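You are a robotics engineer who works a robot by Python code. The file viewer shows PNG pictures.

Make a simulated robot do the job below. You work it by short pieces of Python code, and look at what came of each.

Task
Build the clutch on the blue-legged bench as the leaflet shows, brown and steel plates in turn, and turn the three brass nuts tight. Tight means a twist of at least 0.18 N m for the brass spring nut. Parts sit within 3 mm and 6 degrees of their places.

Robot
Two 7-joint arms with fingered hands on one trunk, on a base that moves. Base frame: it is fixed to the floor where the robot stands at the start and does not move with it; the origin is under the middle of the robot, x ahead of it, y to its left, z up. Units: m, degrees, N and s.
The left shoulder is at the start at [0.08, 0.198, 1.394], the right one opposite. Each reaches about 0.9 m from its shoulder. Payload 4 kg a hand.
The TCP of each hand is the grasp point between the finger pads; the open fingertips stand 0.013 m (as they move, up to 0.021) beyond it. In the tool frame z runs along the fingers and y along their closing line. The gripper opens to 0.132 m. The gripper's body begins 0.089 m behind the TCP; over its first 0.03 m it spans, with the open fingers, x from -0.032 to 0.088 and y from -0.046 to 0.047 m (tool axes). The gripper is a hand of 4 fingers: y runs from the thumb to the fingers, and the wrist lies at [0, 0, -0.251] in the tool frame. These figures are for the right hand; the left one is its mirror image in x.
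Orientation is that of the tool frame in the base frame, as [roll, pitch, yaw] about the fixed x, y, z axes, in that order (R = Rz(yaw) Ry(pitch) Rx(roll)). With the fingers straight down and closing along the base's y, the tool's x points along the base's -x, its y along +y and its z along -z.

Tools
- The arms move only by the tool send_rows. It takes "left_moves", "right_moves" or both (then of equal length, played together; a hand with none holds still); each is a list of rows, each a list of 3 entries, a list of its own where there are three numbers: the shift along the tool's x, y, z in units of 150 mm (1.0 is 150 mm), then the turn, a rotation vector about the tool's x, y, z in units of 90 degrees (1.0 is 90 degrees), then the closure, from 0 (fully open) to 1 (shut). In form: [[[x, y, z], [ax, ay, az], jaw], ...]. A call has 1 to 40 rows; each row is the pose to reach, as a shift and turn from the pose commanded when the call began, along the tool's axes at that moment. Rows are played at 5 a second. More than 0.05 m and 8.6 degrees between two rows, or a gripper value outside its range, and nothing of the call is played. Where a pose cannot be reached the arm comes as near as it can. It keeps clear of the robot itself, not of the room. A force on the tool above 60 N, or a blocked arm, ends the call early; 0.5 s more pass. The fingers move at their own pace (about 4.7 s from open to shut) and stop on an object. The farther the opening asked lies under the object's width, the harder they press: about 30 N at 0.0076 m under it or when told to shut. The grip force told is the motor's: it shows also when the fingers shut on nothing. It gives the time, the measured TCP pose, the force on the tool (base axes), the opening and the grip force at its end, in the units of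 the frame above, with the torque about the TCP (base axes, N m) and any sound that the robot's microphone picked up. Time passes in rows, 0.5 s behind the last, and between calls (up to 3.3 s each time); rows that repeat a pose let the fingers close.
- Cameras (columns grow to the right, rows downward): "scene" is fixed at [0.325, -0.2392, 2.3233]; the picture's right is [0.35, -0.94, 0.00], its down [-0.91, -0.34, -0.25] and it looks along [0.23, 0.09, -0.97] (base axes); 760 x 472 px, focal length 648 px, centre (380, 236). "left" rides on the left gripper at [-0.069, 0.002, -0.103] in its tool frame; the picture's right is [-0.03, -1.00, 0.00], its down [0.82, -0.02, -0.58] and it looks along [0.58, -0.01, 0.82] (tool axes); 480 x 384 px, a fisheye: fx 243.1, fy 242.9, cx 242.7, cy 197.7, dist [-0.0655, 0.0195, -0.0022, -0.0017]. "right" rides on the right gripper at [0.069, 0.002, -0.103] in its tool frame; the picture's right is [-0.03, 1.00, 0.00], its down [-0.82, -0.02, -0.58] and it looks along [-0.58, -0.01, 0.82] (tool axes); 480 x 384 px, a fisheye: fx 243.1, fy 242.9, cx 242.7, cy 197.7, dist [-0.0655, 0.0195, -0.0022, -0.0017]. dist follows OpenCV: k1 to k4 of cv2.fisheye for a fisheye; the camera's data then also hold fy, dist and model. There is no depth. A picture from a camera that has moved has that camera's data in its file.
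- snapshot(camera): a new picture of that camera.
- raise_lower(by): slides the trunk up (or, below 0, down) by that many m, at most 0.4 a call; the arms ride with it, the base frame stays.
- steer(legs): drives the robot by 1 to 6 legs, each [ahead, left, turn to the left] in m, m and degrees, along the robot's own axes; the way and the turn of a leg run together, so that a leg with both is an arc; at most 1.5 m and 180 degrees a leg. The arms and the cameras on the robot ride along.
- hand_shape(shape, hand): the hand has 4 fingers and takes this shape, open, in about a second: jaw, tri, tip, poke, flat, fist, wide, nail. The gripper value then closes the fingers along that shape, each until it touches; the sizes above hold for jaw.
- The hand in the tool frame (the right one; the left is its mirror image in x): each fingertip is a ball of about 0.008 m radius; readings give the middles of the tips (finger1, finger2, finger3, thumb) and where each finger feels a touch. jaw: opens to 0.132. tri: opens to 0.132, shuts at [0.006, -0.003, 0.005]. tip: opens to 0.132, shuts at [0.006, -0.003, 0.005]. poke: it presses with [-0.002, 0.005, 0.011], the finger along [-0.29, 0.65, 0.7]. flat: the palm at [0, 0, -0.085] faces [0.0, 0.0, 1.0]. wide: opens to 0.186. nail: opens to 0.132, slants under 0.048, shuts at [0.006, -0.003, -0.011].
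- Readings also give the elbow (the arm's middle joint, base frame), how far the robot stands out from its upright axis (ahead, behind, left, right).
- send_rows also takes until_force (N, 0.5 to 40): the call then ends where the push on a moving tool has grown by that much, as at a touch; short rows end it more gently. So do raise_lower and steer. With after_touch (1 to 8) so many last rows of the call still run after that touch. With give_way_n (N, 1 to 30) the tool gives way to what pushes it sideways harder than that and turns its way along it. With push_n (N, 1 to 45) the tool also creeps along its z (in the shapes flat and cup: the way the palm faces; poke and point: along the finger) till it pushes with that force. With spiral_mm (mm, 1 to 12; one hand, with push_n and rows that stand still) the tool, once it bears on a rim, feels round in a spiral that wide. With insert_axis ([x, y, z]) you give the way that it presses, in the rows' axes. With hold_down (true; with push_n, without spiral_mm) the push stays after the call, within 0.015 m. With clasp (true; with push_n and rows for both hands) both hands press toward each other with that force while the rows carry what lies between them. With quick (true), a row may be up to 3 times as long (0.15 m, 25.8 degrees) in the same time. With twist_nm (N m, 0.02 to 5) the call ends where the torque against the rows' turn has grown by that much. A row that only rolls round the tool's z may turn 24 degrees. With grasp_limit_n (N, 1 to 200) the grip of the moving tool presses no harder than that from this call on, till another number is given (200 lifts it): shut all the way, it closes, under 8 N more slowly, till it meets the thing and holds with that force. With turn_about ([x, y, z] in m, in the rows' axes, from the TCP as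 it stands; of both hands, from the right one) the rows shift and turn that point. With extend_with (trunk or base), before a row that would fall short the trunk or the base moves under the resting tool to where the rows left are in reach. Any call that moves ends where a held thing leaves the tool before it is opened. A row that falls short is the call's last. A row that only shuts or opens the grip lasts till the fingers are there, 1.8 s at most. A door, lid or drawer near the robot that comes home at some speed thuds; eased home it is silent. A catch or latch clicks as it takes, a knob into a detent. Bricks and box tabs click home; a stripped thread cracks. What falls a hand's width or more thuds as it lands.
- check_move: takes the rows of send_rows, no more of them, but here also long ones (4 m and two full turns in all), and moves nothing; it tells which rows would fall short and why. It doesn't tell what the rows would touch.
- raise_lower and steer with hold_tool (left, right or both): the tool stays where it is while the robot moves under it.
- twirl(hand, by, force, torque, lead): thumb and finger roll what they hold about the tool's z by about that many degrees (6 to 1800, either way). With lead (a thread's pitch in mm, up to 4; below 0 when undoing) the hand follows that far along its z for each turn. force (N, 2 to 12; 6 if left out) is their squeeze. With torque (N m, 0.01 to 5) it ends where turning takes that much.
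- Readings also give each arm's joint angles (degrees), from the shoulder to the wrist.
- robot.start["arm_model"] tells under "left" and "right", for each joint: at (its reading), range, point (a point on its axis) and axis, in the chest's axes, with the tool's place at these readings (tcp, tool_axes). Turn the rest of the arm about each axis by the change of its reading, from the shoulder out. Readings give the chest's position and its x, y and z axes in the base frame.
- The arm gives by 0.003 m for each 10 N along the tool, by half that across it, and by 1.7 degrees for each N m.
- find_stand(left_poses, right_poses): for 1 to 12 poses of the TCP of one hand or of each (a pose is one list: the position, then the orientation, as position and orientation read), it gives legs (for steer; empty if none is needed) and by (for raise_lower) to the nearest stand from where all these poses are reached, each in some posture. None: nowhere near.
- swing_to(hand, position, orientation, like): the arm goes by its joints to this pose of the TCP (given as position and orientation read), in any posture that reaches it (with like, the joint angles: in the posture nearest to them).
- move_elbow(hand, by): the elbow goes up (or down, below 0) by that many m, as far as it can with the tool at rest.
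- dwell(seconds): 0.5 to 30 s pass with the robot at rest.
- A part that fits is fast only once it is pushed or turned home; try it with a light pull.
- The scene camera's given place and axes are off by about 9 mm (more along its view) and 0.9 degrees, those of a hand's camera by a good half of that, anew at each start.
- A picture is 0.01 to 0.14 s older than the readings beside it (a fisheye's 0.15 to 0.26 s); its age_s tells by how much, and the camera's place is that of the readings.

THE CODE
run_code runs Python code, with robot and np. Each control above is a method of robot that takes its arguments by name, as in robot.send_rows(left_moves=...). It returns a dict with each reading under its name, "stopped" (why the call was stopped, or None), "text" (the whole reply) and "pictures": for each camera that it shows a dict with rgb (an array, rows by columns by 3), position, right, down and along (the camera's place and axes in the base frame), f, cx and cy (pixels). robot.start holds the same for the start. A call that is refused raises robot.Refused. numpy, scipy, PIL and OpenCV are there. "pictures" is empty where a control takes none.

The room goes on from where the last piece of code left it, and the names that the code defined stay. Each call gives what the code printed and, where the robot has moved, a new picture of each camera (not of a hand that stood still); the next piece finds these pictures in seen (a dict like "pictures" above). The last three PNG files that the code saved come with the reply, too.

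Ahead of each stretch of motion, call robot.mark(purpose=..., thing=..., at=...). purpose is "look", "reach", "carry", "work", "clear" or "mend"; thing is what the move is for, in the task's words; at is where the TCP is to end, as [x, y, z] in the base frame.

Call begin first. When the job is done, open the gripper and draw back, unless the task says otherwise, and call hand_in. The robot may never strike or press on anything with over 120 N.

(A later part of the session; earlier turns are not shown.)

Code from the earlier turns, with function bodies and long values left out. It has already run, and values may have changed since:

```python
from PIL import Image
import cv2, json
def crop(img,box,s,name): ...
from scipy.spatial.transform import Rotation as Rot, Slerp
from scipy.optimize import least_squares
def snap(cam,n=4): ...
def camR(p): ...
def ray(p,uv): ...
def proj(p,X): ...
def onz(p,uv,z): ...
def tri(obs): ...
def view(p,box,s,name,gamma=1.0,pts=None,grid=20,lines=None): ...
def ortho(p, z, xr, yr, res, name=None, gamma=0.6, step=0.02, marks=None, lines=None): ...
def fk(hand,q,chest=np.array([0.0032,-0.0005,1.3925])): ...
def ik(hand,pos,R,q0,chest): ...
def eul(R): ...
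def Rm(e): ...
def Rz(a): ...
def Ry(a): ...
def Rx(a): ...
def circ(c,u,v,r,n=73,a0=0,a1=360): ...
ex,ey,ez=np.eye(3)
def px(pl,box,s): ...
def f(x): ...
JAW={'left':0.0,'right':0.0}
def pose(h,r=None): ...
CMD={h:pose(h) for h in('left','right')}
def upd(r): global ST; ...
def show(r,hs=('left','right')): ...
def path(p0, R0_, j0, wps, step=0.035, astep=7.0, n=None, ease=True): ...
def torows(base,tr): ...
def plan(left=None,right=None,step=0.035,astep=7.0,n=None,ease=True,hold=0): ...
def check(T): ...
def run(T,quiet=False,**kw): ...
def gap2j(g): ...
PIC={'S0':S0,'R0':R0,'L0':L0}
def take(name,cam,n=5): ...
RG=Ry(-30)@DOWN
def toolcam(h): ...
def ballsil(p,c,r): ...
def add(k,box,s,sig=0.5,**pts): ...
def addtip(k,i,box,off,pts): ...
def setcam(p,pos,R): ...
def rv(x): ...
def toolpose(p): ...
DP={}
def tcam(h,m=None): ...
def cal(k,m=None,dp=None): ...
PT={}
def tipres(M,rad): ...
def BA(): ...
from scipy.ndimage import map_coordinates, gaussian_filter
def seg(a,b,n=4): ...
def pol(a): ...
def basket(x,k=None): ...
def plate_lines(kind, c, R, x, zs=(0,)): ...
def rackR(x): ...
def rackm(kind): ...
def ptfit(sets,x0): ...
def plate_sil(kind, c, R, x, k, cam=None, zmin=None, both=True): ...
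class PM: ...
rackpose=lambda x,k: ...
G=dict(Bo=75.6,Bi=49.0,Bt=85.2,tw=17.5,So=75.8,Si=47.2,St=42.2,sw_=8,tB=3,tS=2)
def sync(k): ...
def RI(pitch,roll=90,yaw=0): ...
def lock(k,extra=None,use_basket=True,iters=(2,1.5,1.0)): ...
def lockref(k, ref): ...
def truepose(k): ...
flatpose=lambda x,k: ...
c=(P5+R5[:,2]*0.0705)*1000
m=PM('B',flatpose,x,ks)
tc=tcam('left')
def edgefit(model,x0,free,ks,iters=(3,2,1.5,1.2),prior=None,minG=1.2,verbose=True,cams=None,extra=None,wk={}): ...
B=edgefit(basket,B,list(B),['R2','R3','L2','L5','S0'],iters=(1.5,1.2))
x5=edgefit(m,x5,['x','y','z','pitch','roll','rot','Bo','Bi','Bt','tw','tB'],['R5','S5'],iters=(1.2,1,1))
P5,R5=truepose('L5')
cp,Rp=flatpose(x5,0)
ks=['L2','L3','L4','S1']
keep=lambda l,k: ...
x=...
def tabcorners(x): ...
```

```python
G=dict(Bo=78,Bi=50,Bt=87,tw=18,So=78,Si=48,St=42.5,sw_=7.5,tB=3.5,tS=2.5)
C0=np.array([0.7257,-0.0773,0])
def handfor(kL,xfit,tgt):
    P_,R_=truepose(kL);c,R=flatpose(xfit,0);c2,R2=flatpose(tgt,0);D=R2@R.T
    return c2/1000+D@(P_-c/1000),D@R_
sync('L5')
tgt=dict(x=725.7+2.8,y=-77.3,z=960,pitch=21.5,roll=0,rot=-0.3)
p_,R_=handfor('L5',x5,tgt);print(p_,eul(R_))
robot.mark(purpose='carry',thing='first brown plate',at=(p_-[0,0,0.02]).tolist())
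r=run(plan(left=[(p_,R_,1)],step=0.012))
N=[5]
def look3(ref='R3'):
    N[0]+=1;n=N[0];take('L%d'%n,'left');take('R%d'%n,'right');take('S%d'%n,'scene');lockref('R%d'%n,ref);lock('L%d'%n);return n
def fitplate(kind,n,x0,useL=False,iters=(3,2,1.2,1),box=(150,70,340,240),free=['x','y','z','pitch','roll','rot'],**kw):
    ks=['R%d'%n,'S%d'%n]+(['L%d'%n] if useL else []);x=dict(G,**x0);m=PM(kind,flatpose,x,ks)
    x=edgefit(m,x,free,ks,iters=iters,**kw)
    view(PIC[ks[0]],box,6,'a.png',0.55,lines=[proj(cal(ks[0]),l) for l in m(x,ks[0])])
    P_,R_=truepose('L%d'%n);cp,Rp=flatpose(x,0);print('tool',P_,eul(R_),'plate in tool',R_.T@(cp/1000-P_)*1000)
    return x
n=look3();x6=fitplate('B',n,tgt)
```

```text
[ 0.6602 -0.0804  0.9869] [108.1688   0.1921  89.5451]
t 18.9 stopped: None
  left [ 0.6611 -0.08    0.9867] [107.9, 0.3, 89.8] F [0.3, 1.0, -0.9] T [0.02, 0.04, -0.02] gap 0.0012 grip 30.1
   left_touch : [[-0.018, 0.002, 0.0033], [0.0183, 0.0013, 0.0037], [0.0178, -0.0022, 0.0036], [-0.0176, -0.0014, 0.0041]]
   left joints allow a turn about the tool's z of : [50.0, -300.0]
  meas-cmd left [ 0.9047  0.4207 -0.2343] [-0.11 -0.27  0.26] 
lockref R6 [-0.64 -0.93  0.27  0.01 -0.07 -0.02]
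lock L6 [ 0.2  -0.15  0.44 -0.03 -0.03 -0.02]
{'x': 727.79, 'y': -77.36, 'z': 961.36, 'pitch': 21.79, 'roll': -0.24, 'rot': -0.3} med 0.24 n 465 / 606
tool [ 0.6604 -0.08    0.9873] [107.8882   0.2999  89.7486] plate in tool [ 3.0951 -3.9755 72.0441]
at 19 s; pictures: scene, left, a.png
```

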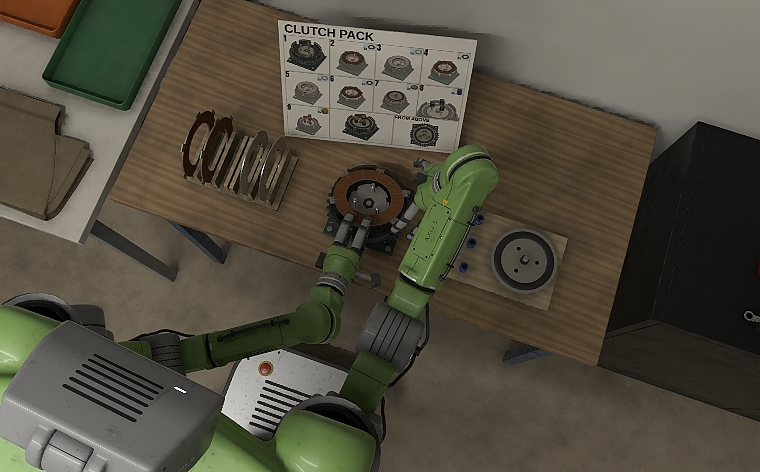

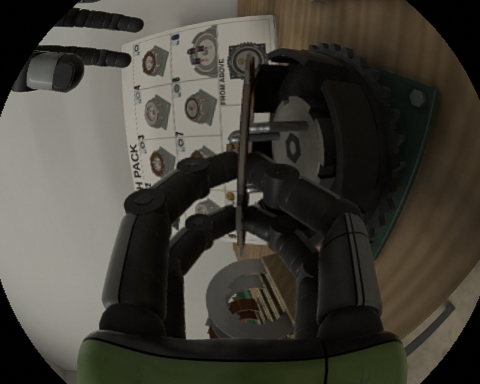

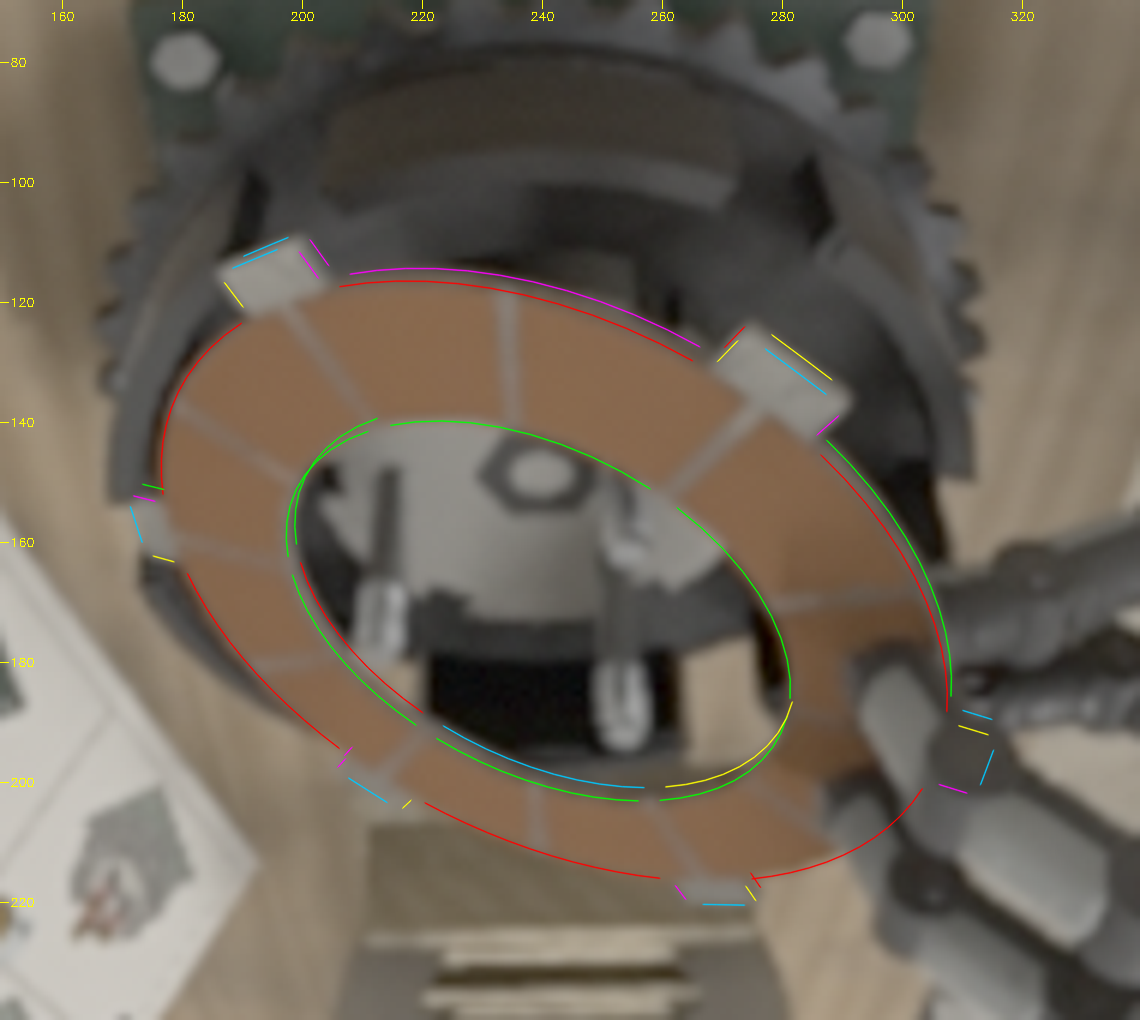

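```python
p_,R_=CMD['left']
r=run(plan(left=[(p_+[0.0003,0,-0.0215],R_,1)],step=0.005),until_force=4)
n=look3();x7=fitplate('B',n,dict(tgt,z=939.8))
view(PIC['L%d'%n],(180,40,440,270),5,'b.png',0.5)
```

```text
t 20.8 stopped: None
  left [ 0.6624 -0.08    0.9662] [107.9, 0.3, 89.8] F [0.2, -0.1, -1.2] T [0.02, 0.1, 0.0] gap 0.0012 grip 30.0
   left_touch : [[-0.0177, 0.0024, 0.004], [0.0182, 0.0017, 0.0037], [0.0186, -0.0013, 0.0038], [-0.018, -0.0021, 0.0041]]
   left joints allow a turn about the tool's z of : [80.0, -290.0]
  meas-cmd left [1.9047 0.4207 0.7657] [-0.11 -0.27  0.26] 
lockref R7 [-0.58 -0.96  0.24  0.01 -0.07 -0.03]
lock L7 [-0.23 -0.57 -0.39 -0.02 -0.01 -0.03]
{'x': 729.31, 'y': -77.11, 'z': 939.06, 'pitch': 21.74, 'roll': -0.07, 'rot': -0.14} med 0.25 n 465 / 606
tool [ 0.6618 -0.0802  0.9658] [107.8829   0.3073  89.812 ] plate in tool [ 3.4978 -4.6516 72.4704]
at 21 s; pictures: scene, left, a.png, b.png
```

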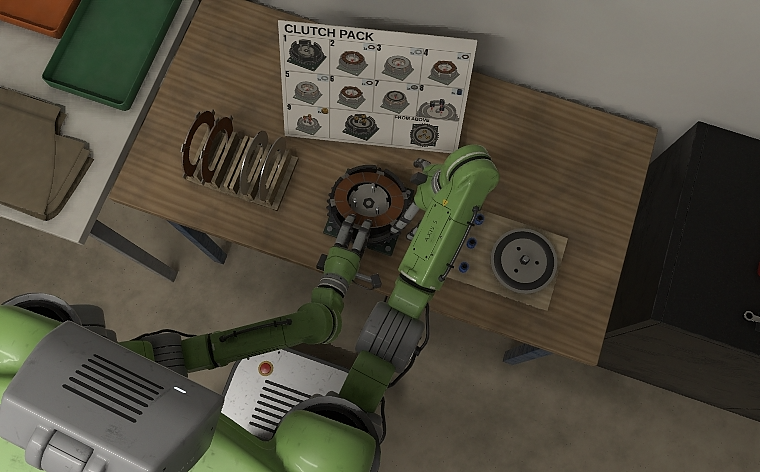

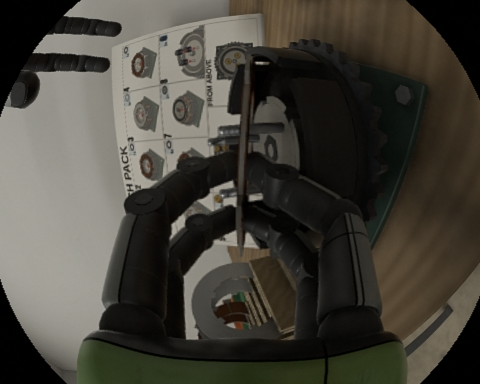

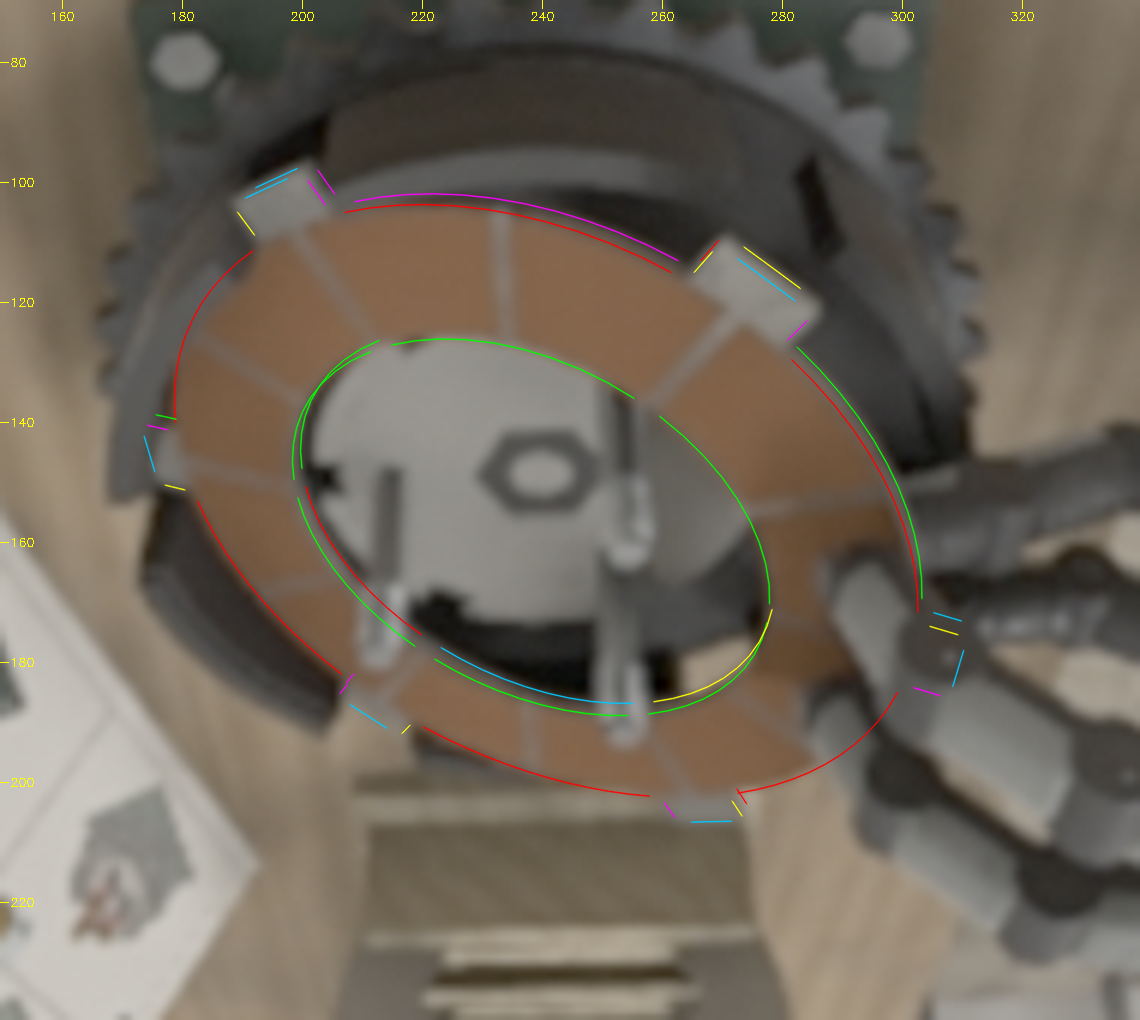

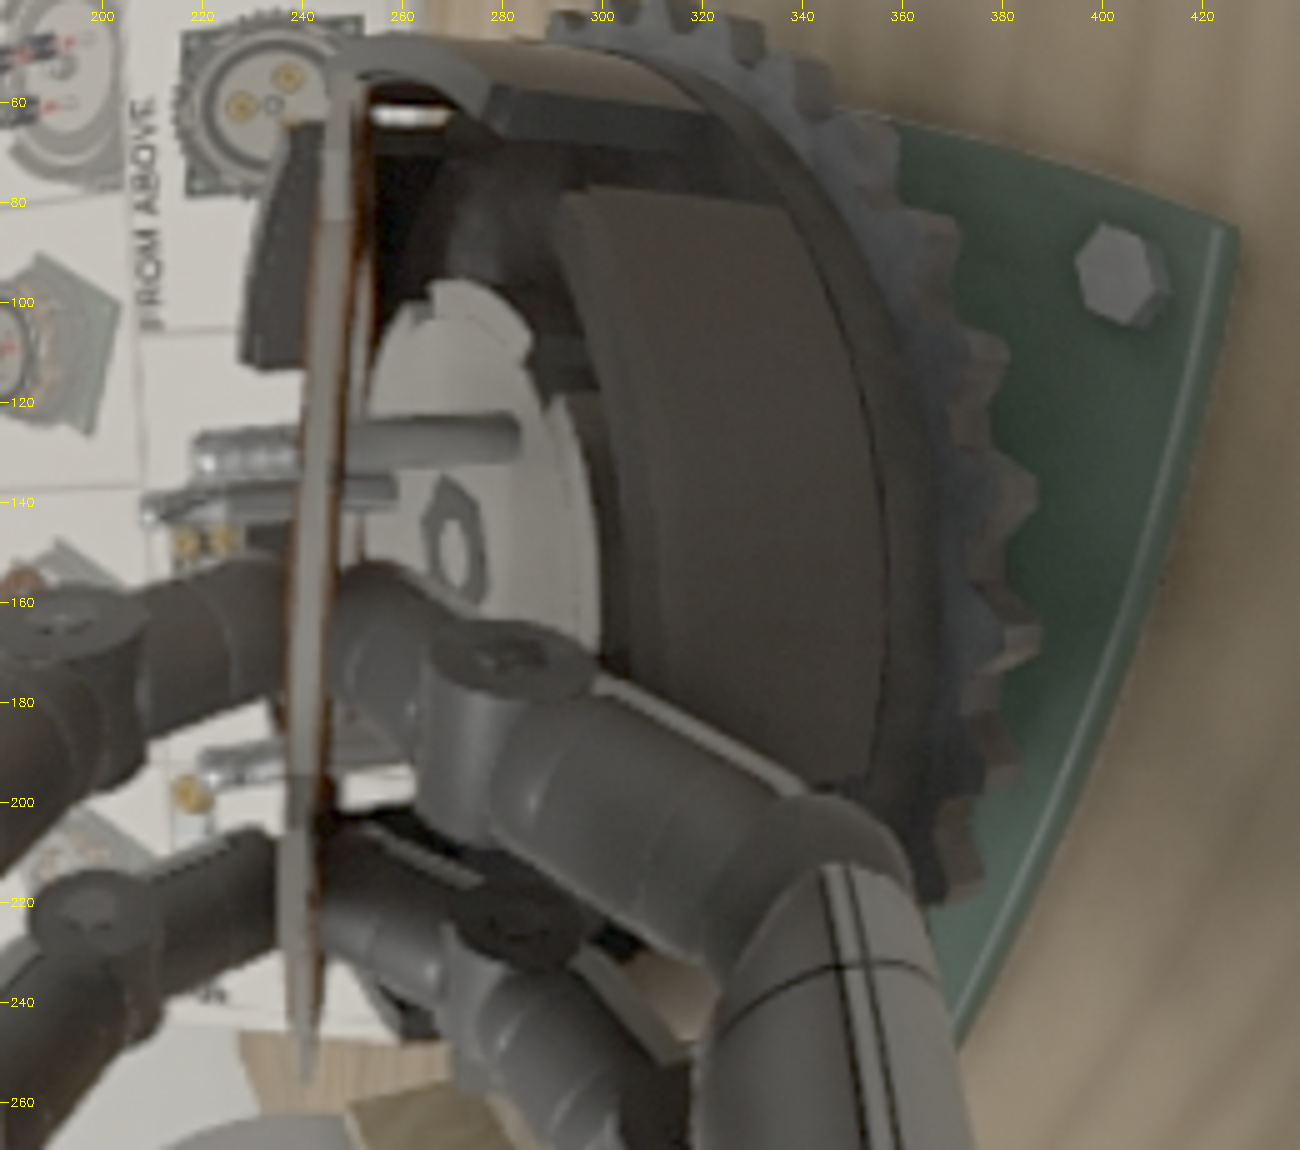

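```python
p_,R_=CMD['left'];j=gap2j(0.013)
up=R_[:,1]
tr=[(p_+up*0.002,R_,j),(p_+up*0.0045,R_,j)]+[(p_+up*0.005+[-d,0,0],R_,j) for d in(0,0.003,0.008,0.015,0.024,0.032,0.036)]
robot.mark(purpose='clear',thing='first brown plate',at=tr[-1][0].tolist())
r=run({'left':tr})
n=look3();x8=fitplate('B',n,dict(x=725.7,y=-77.3,z=907,pitch=0,roll=0,rot=0))
```

```text
t 23.0 stopped: None
  left [ 0.6275 -0.0793  0.9707] [107.8, 0.4, 89.7] F [-0.7, 0.2, 0.5] T [0.02, -0.04, 0.01] gap 0.0123 grip 0.0
   left joints allow a turn about the tool's z of : [50.0, -290.0]
  meas-cmd left [1.4455 1.1171 0.515 ] [-0.21 -0.37  0.16] 
lockref R8 [-0.83 -0.77  0.56  0.01 -0.05 -0.05]
lock L8 [ 0.9  -0.3   0.58 -0.02 -0.09 -0.05]
{'x': 725.34, 'y': -77.41, 'z': 907.5, 'pitch': -0.46, 'roll': 0.07, 'rot': -0.29} med 0.24 n 414 / 604
tool [ 0.6277 -0.0799  0.9708] [107.7035   0.3754  89.6855] plate in tool [  3.4644 -30.5703 112.2475]
at 23 s; pictures: scene, left, a.png
```

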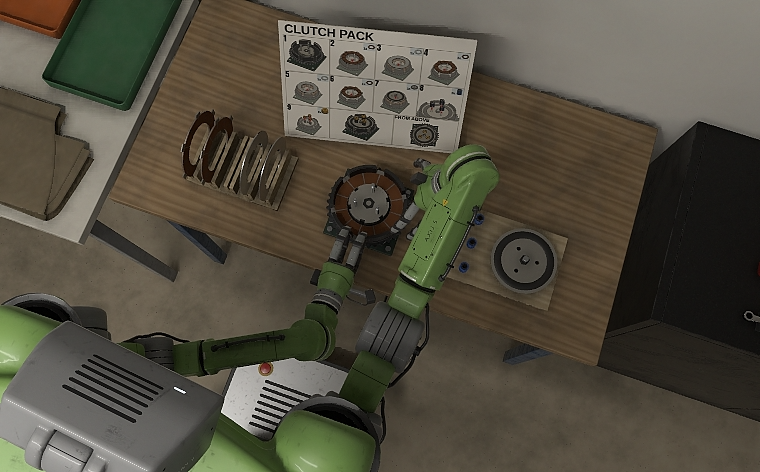

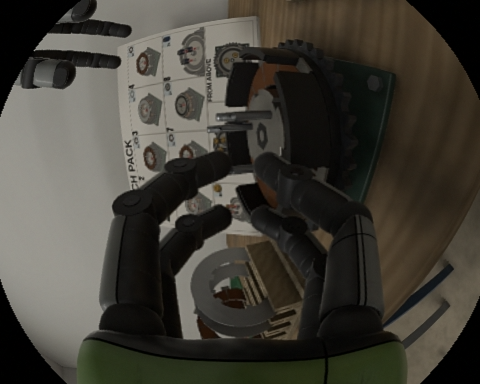

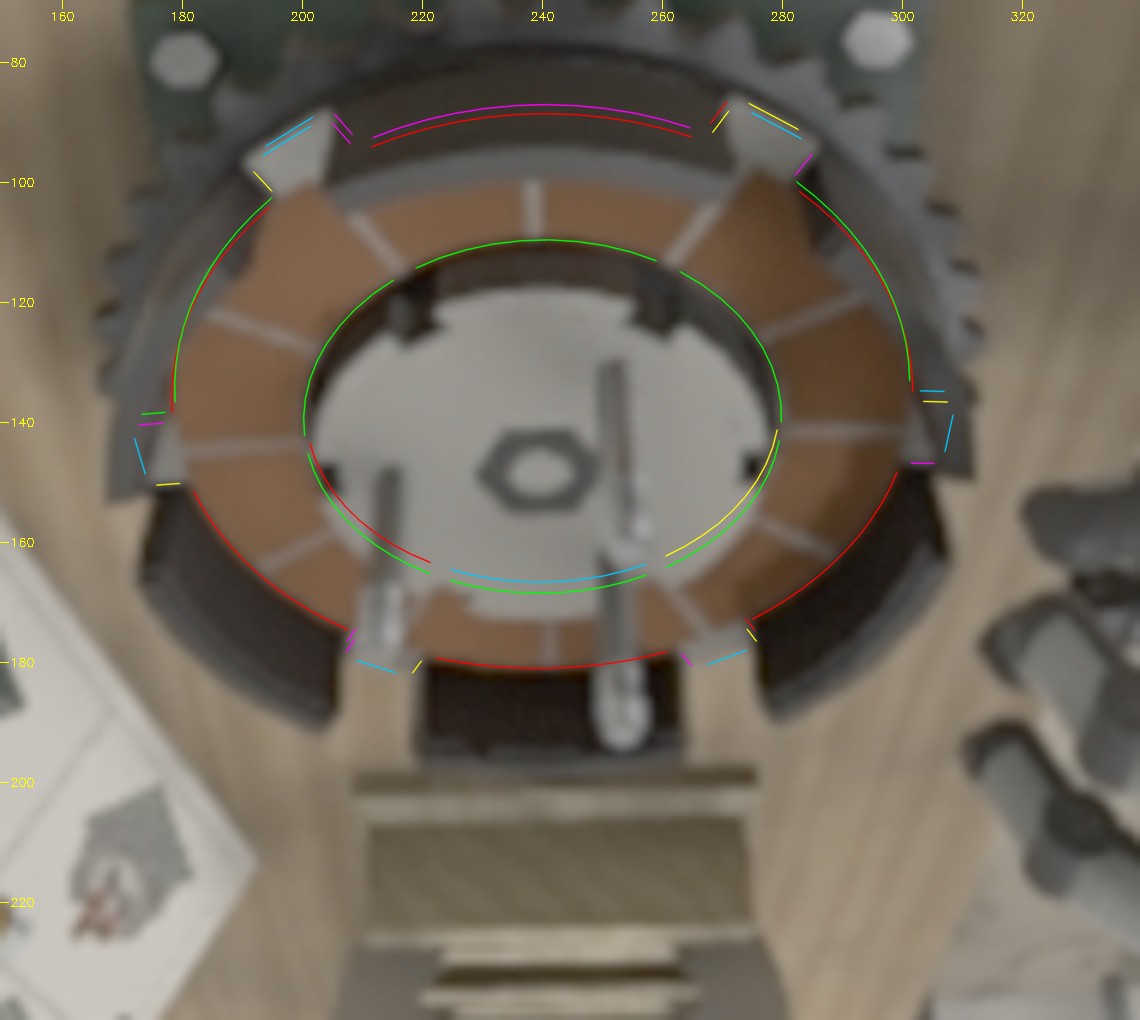

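```python
ks=['L2','L3','L5','L7','L8','R3','R8'];keep=lambda l,k:l[:,2].mean()>0.925
x=dict(G,So=76,x=726,y=153,z=936.5,yaw=0,lean=0,rot=0);mm=PM('S',rackpose,x,ks,keep)
xs=edgefit(mm,x,['x','y','z','yaw','lean','rot','So','Si','St','sw_'],ks,iters=(1.5,1.2,1))
view(PIC['L8'],(180,235,290,345),9,'a.png',0.6,lines=[proj(cal('L8'),l) for l in mm(xs,'L8')])
view(PIC['L5'],(225,240,310,345),9,'b.png',0.6,lines=[proj(cal('L5'),l) for l in mm(xs,'L5')])
view(PIC['L4'],(280,55,400,240),6,'c.png',0.6,lines=[proj(cal('L4'),l) for l in PM('S',rackpose,xs,['L4'],keep)(xs,'L4')])
```

```text
{'x': 726.85, 'y': 152.06, 'z': 937.13, 'yaw': 0.23, 'lean': -1.21, 'rot': -0.02, 'So': 76.24, 'Si': 46.71, 'St': 41.57, 'sw_': 8.62} med 0.3 n 832 / 1132
at 23 s; pictures: a.png, b.png, c.png
```

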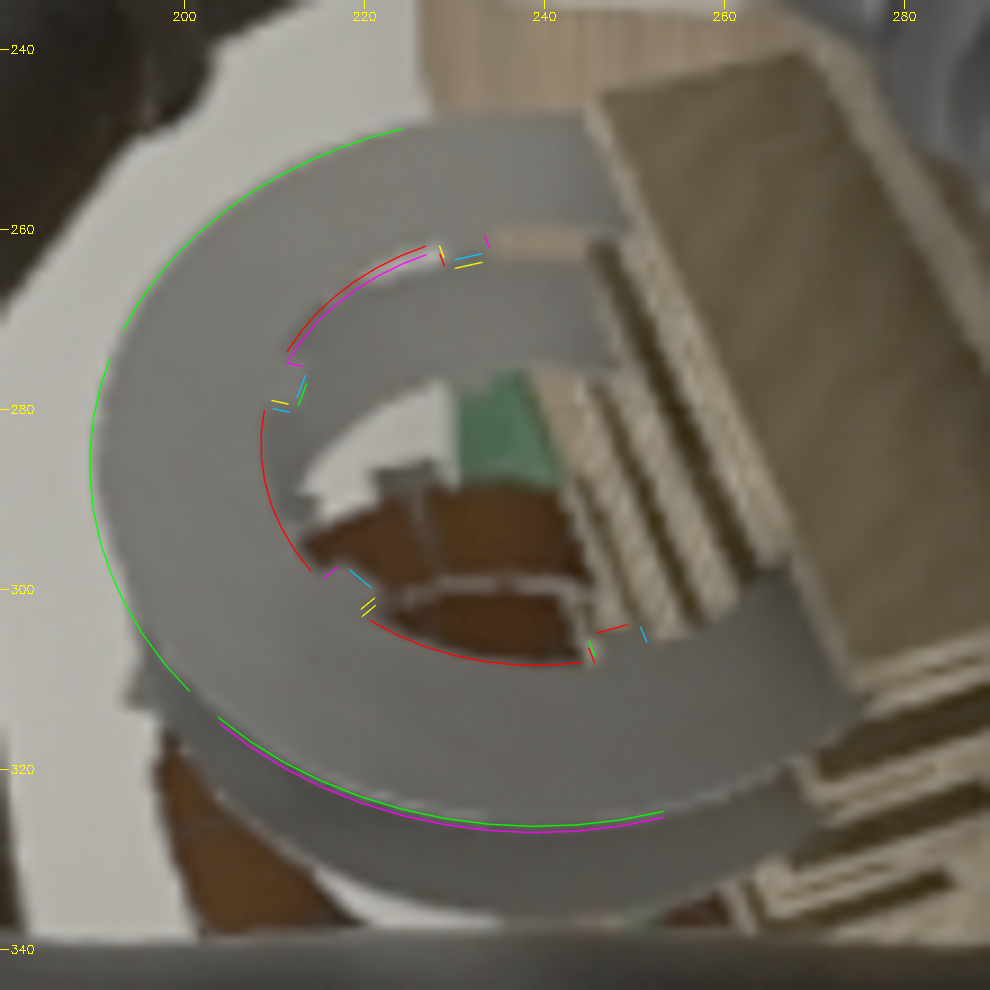

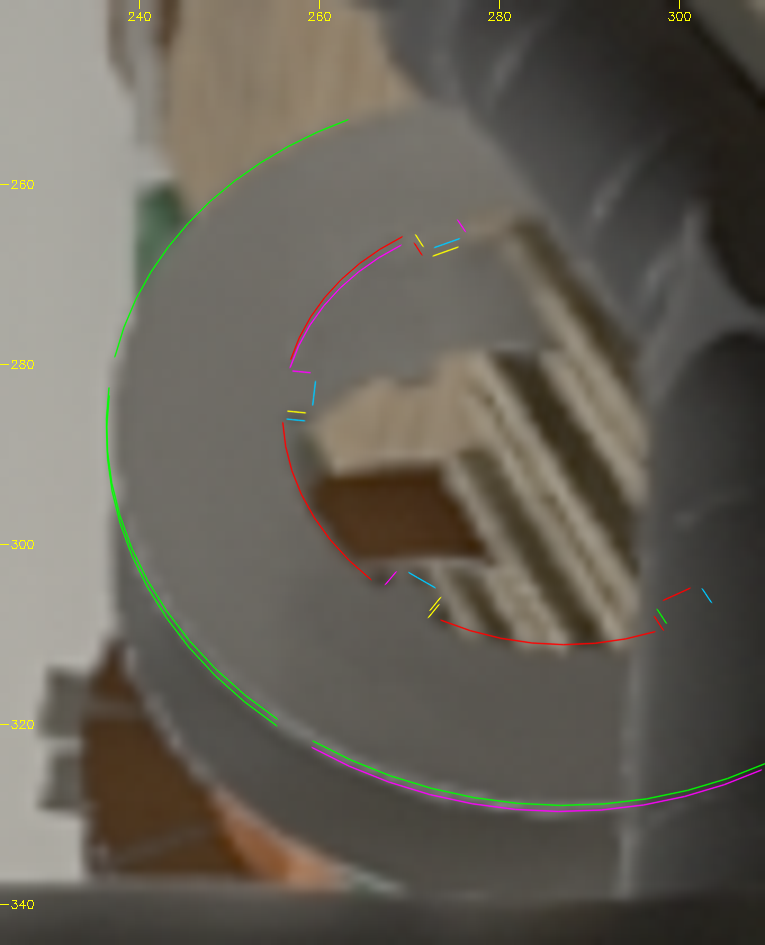

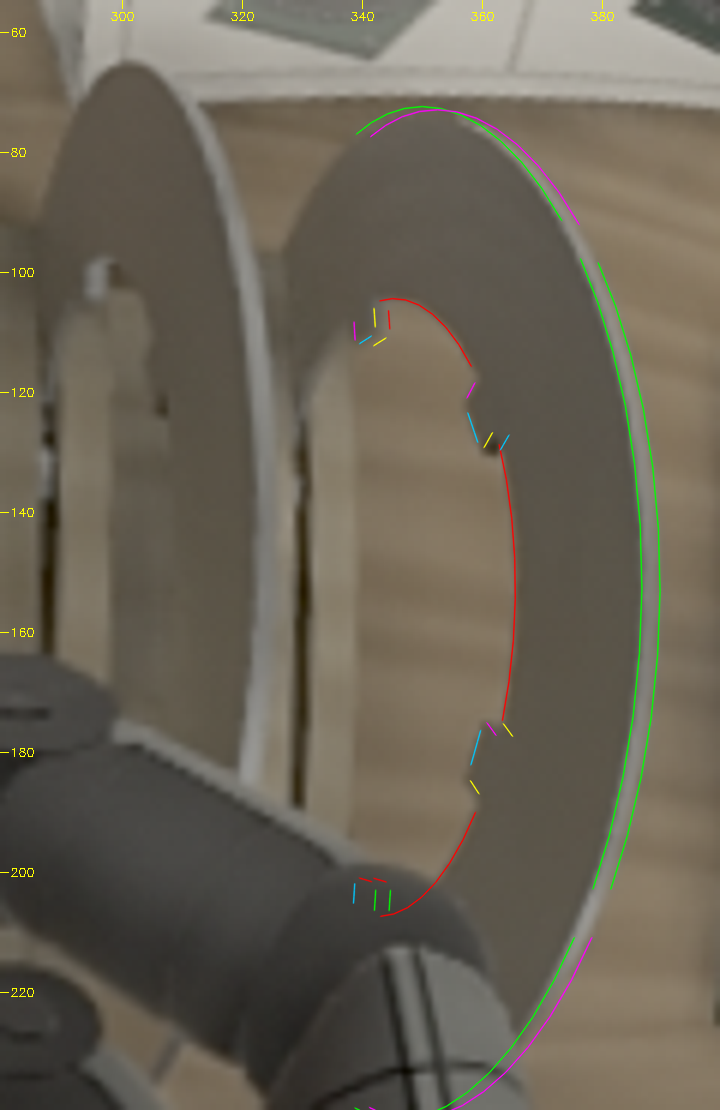

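```python
G.update(So=76,Si=47.7,St=42.4,sw_=7.5,tS=2.5)
sync('L8')
def to_rack(g,thing):
    p0=CMD['left'][0]
    W=[(p0+[-0.005,0.03,0.045],RI(28,76),gap2j(0.014)),(g-RG[:,2]*0.062+[0,-0.03,0],RI(57,8),gap2j(0.014)),(g-RG[:,2]*0.026,RG,gap2j(0.014),0.02)]
    T=plan(left=W,step=0.035,astep=7);T['left']=[(a,b,JAW['left']) for a,b,c in T['left']]
    robot.mark(purpose='reach',thing=thing,at=g.tolist());return run(T)
gS1=np.array([0.7261,0.153,0.937])-RG[:,2]*0.0715
r=to_rack(gS1,'first steel plate')
def rackcheck():
    N[0]+=1;k='L%d'%N[0];take(k,'left');lock(k);P_,R_=truepose(k);print(P_,eul(R_));tc=tcam('left')
    L=[proj(tc,circ([0,y,0.098],ex,ez,0.077,60,180,360)) for y in(-0.004,0.004)]
    view(PIC[k],(190,40,300,250),5,'a.png',0.6,lines=L,grid=10);return k
k=rackcheck()
```

```text
t 27.2 stopped: None
  left [0.6778 0.154  1.0208] [180.0, 29.8, 179.9] F [-0.3, 0.8, -0.1] T [-0.04, 0.01, 0.01] gap 0.0122 grip 0.0
   left joints allow a turn about the tool's z of : [50.0, -300.0]
  meas-cmd left [ 0.45    1.     -0.6375] [ 0.   0.2 -0.1] 
lock L9 [-0.06 -0.46  0.25  0.01  0.02 -0.07]
[0.6767 0.1538 1.0216] [179.9989  29.7739 179.7663]
at 27 s; pictures: scene, left, a.png
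```

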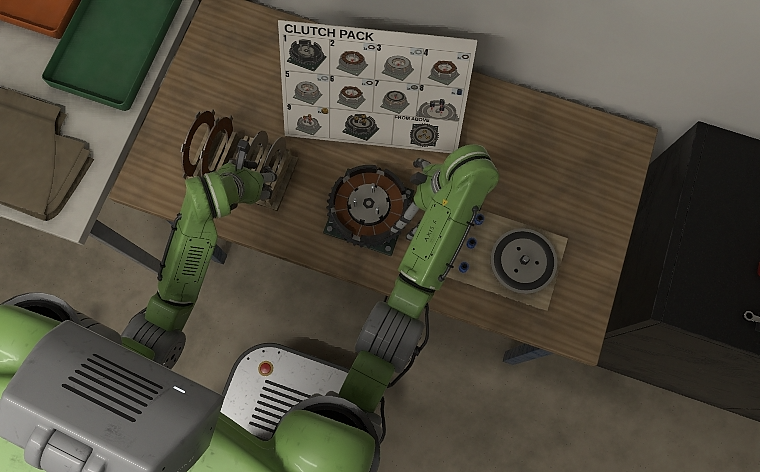

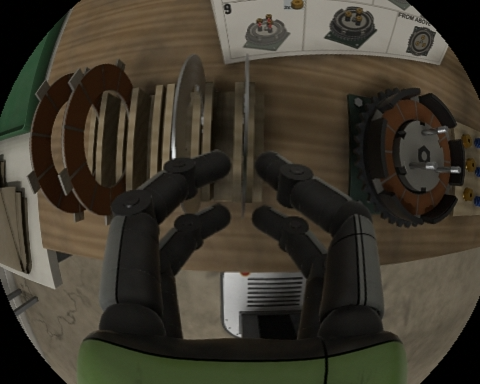

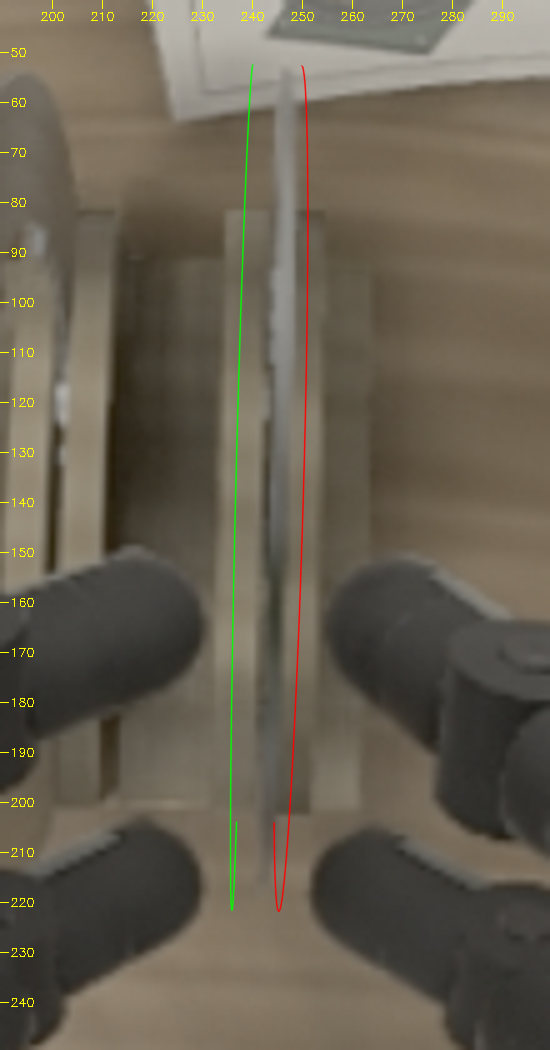

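```python
sync(k)
gS1=np.array([0.7263,0.1524,0.9365])-RG[:,2]*0.0705
def grab(g):
    T=plan(left=[(g,RG,JAW['left'])],step=0.008);T['left']+=[(g,RG,1.0)]*2
    return run(T)
def carry(g,thing,hov,pitch=20):
    W=[(g+[0,0,0.07],RG,1,0.02),(g+[-0.012,-0.004,0.15 if g[1]>0.19 else 0.11],RI(57,5),1,0.03),([0.665,(g[1]-0.08)/2-0.01,1.15 if g[1]>0.19 else 1.12],RI(42,58),1),([0.665,-0.068,1.07],RI(25,87),1,0.03),(hov,RI(pitch),1,0.02)]
    robot.mark(purpose='carry',thing=thing,at=list(hov));return run(plan(left=W,step=0.035,astep=7))
r=grab(gS1)
if r['left_gripper_force']>20 and len(r.get('left_touch',[]))==4 and r['stopped'] is None:
    take('Lg2','left');view(PIC['Lg2'],(190,40,300,280),4,'b.png',0.6,grid=10)
print(r['left_fingertips'])
```

```text
t 30.5 stopped: None
  left [0.6924 0.1525 0.997 ] [179.6, 30.0, -179.9] F [-0.1, 0.9, -0.8] T [0.05, 0.07, -0.08] gap 0.0 grip 29.9
   left_mean force : [0.16, 0.1, 0.03]
   left_touch : [[-0.0179, 0.0025, 0.0043], [0.0179, 0.002, 0.0057], [0.0179, -0.0001, 0.0041], [-0.0178, -0.0005, 0.0041]]
   right_mean force : [-0.01, -0.15, -0.14]
   left joints allow a turn about the tool's z of : [60.0, -290.0]
  meas-cmd left [ 1.35    0.1    -0.5548] [0.35 0.   0.3 ] 
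[[-0.0185, 0.0056, 0.0044], [0.0177, 0.0062, 0.0041], [0.0175, -0.0057, 0.0036], [-0.0179, -0.0053, 0.0032]]
at 30 s; pictures: scene, left, b.png
```

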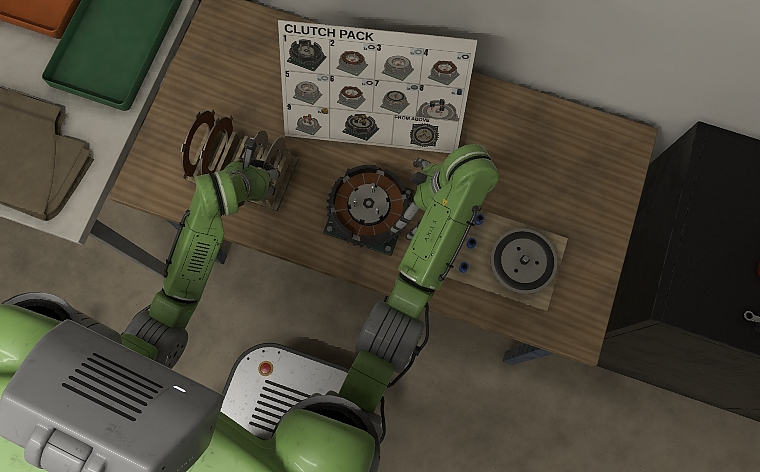

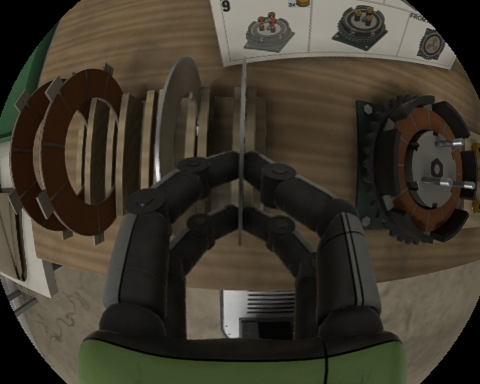

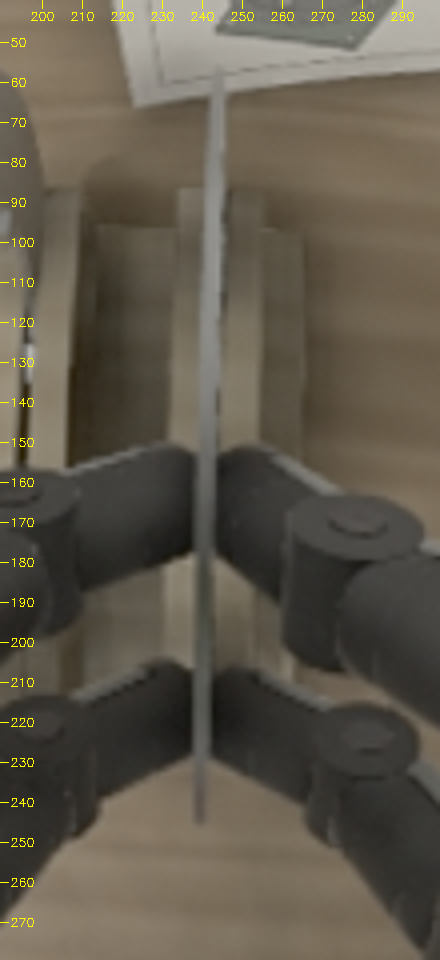

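```python
r=carry(gS1,'first steel plate',np.array([0.6645,-0.0783,1.022]))
n=look3();P_,R_=truepose('L%d'%n);c=(P_+R_@[0.001,-0.004,0.0705])*1000
xa=fitplate('S',n,dict(x=c[0],y=c[1],z=c[2],pitch=23.5,roll=0,rot=0),box=(150,100,340,270))
view(PIC['S%d'%n],(315,150,425,260),9,'c.png',0.55)
view(PIC['R%d'%n],(150,100,340,270),6,'b.png',0.55)
```

```text
t 35.8 stopped: None
  left [ 0.6669 -0.0785  1.021 ] [110.0, 0.1, 90.5] F [-0.1, 0.1, -3.2] T [0.0, 0.11, 0.03] gap 0.0 grip 29.8
   left_touch : [[-0.0182, 0.0012, 0.0039], [0.0174, 0.0023, 0.0033], [0.0193, -0.0015, 0.0056], [-0.0173, 0.0002, 0.0048]]
   left joints allow a turn about the tool's z of : [40.0, -310.0]
  meas-cmd left [ 2.4 -0.2 -1. ] [-0.1 -0.   0.5] 
lockref R10 [-0.44 -0.76 -0.19 -0.01 -0.1  -0.05]
lock L10 [-1.88 -1.4   0.35 -0.03 -0.   -0.02]
{'x': 727.44, 'y': -77.51, 'z': 990.12, 'pitch': 27.34, 'roll': -1.07, 'rot': 1.24} med 0.28 n 438 / 572
tool [ 0.6652 -0.08    1.0215] [109.9355   0.1047  90.5251] plate in tool [ 1.9396 -8.2283 69.2063]
at 36 s; pictures: scene, left, a.png, c.png, b.png
```

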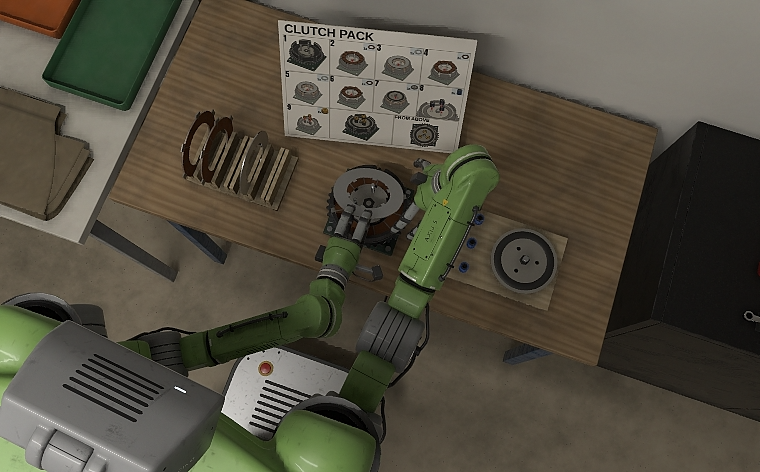

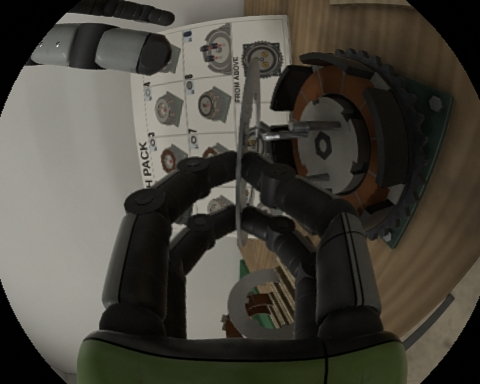

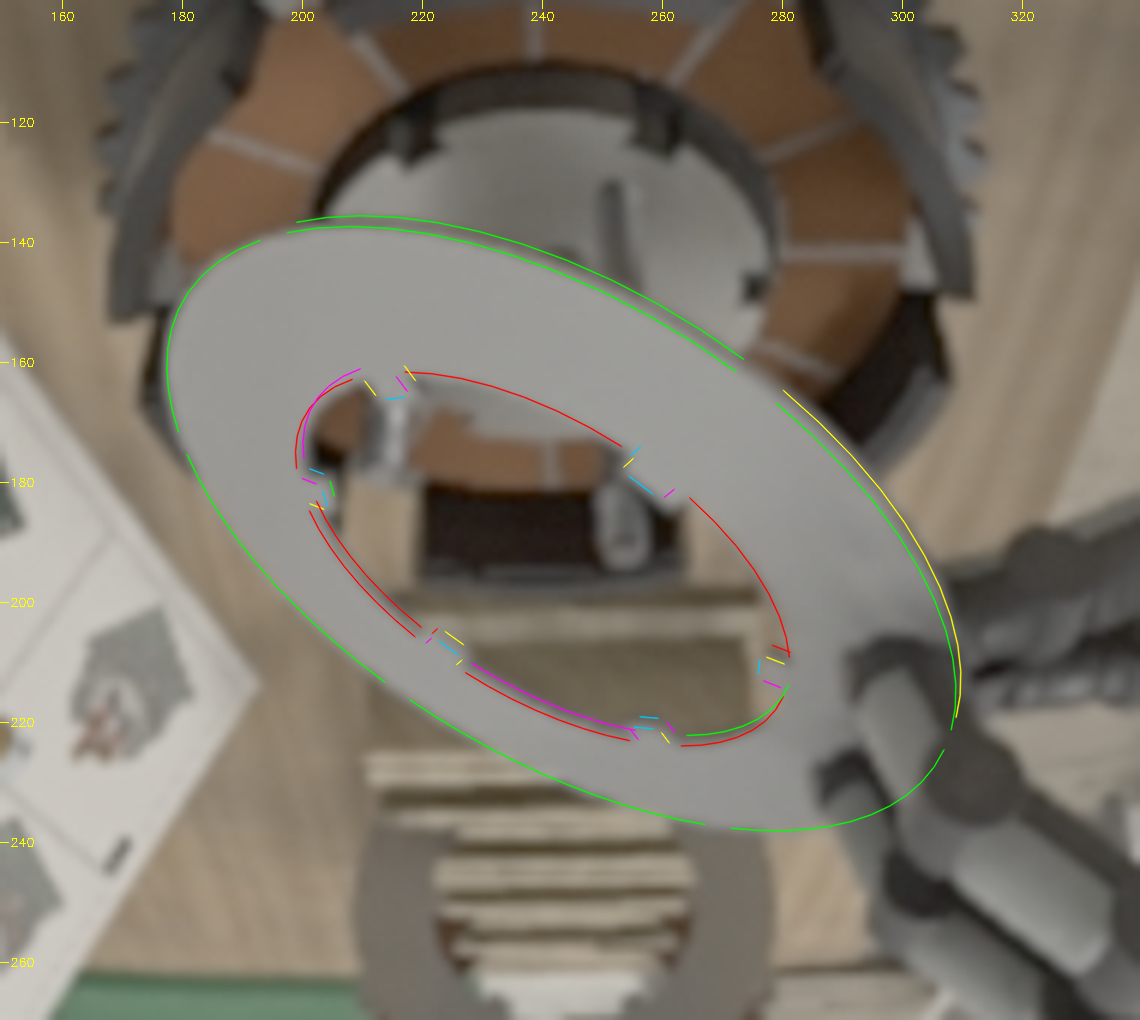

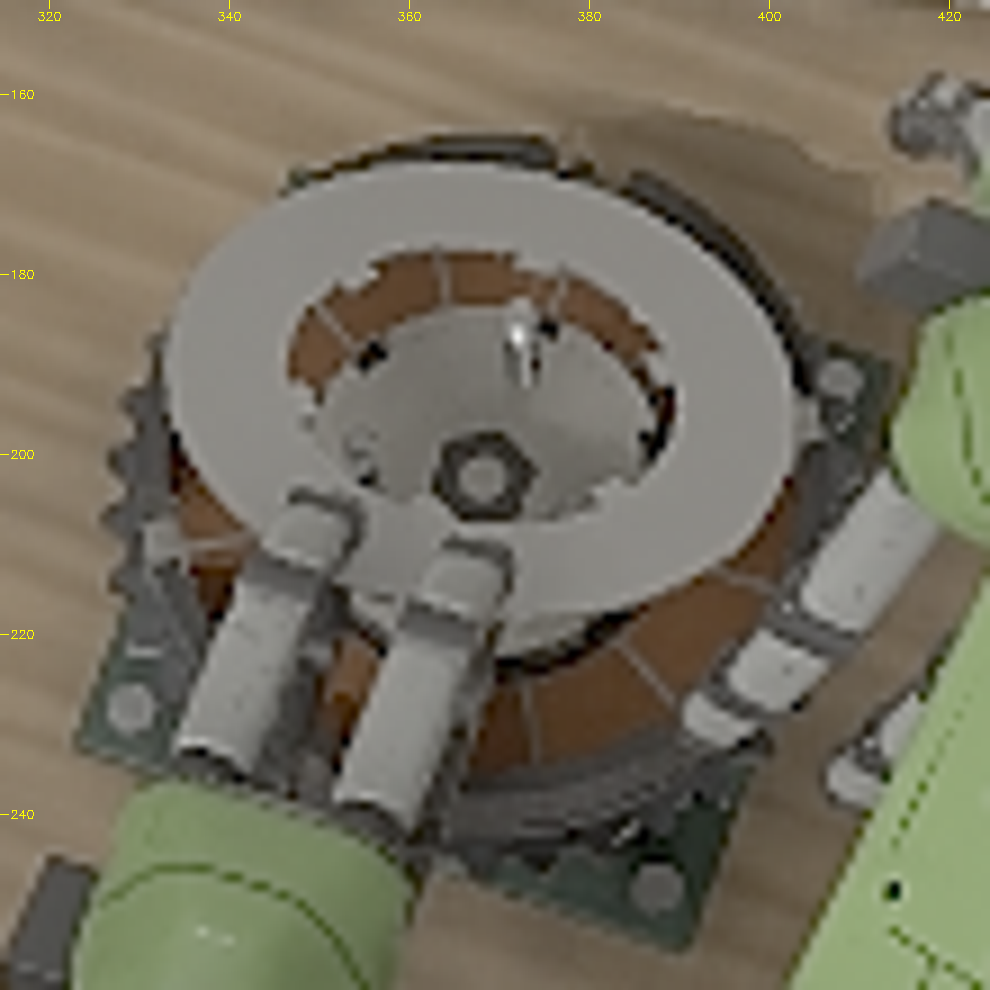

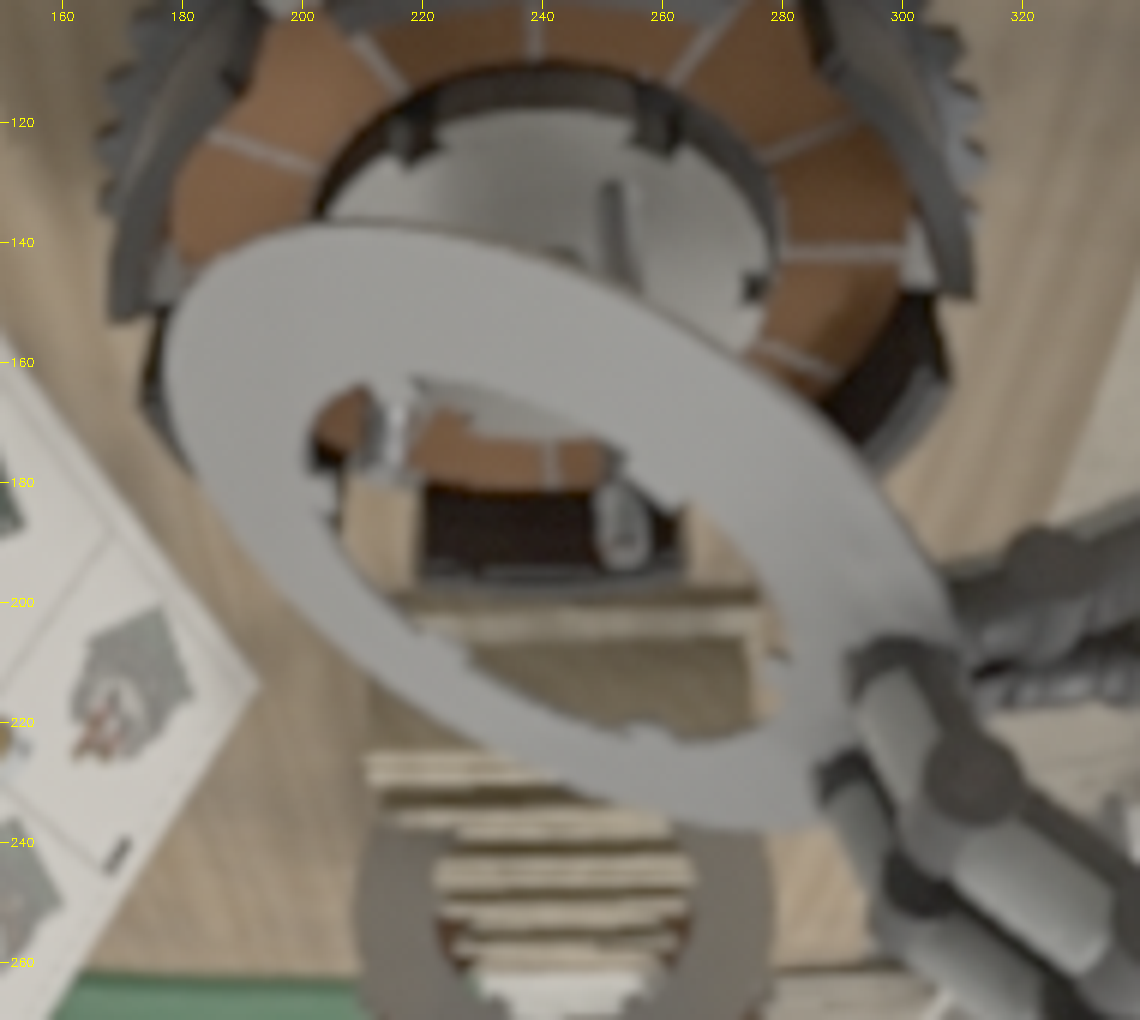

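```python
def outline(kind,x):
    pts=[]
    r0,r1,w=(x['Si'],x['St'],x['sw_']) if kind=='S' else (x['Bo'],x['Bt'],x['tw'])
    h=np.degrees(np.arcsin(w/2/r0))
    for i in range(6):
        a=60*i;pts+=[pol(a)*r1-pol(a+90)*w/2,pol(a)*r1+pol(a+90)*w/2]+list(circ([0,0,0],ex,ey,r0,12,a+h,a+60-h))
    return [np.array(pts+pts[:1]),circ([0,0,0],ex,ey,x['So'] if kind=='S' else x['Bi'])]
def rect(k,x,kind,half=60,res=0.2,draw=True,gamma=0.55,dz=None):
    c,R=flatpose(x,0);s=np.arange(half,-half,-res);Y,X=np.meshgrid(s,s)
    dz=x['t'+kind]/2 if dz is None else dz
    uv=proj(cal(k),(np.stack([X.ravel(),Y.ravel(),np.full(X.size,dz)],1)@R.T+c)/1000).astype(np.float32)
    im=cv2.remap(PIC[k]['rgb'].astype(np.float32),uv[:,0].reshape(X.shape),uv[:,1].reshape(X.shape),cv2.INTER_CUBIC)
    im=(255*(np.clip(im,0,255)/255)**gamma).astype(np.uint8)
    if draw:
        for L in outline(kind,x): cv2.polylines(im,[np.round(np.stack([half-L[:,1],half-L[:,0]],1)/res*16).astype(np.int32)],False,(255,0,0),1,cv2.LINE_AA,4)
    return im
ks=['R10','S10','L10'];xa['tS']=2;m=PM('S',flatpose,xa,ks)
xa=edgefit(m,xa,['x','y','z','pitch','roll','rot','So','Si','St','sw_'],ks,iters=(1.5,1,1),wk={'L10':0.4})
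Image.fromarray(np.hstack([rect(k,xa,'S',res=0.17) for k in ks[:2]])).save('a.png')
view(PIC['L10'],(215,45,285,255),6,'b.png',0.55,lines=[proj(cal('L10'),l) for l in m(xa,'L10')])
```

```text
{'x': 727.34, 'y': -77.53, 'z': 990.58, 'pitch': 27.27, 'roll': -1.06, 'rot': 0.26, 'So': 76.27, 'Si': 46.81, 'St': 41.66, 'sw_': 9.58} med 0.22 n 606 / 864
at 36 s; pictures: a.png, b.png
```

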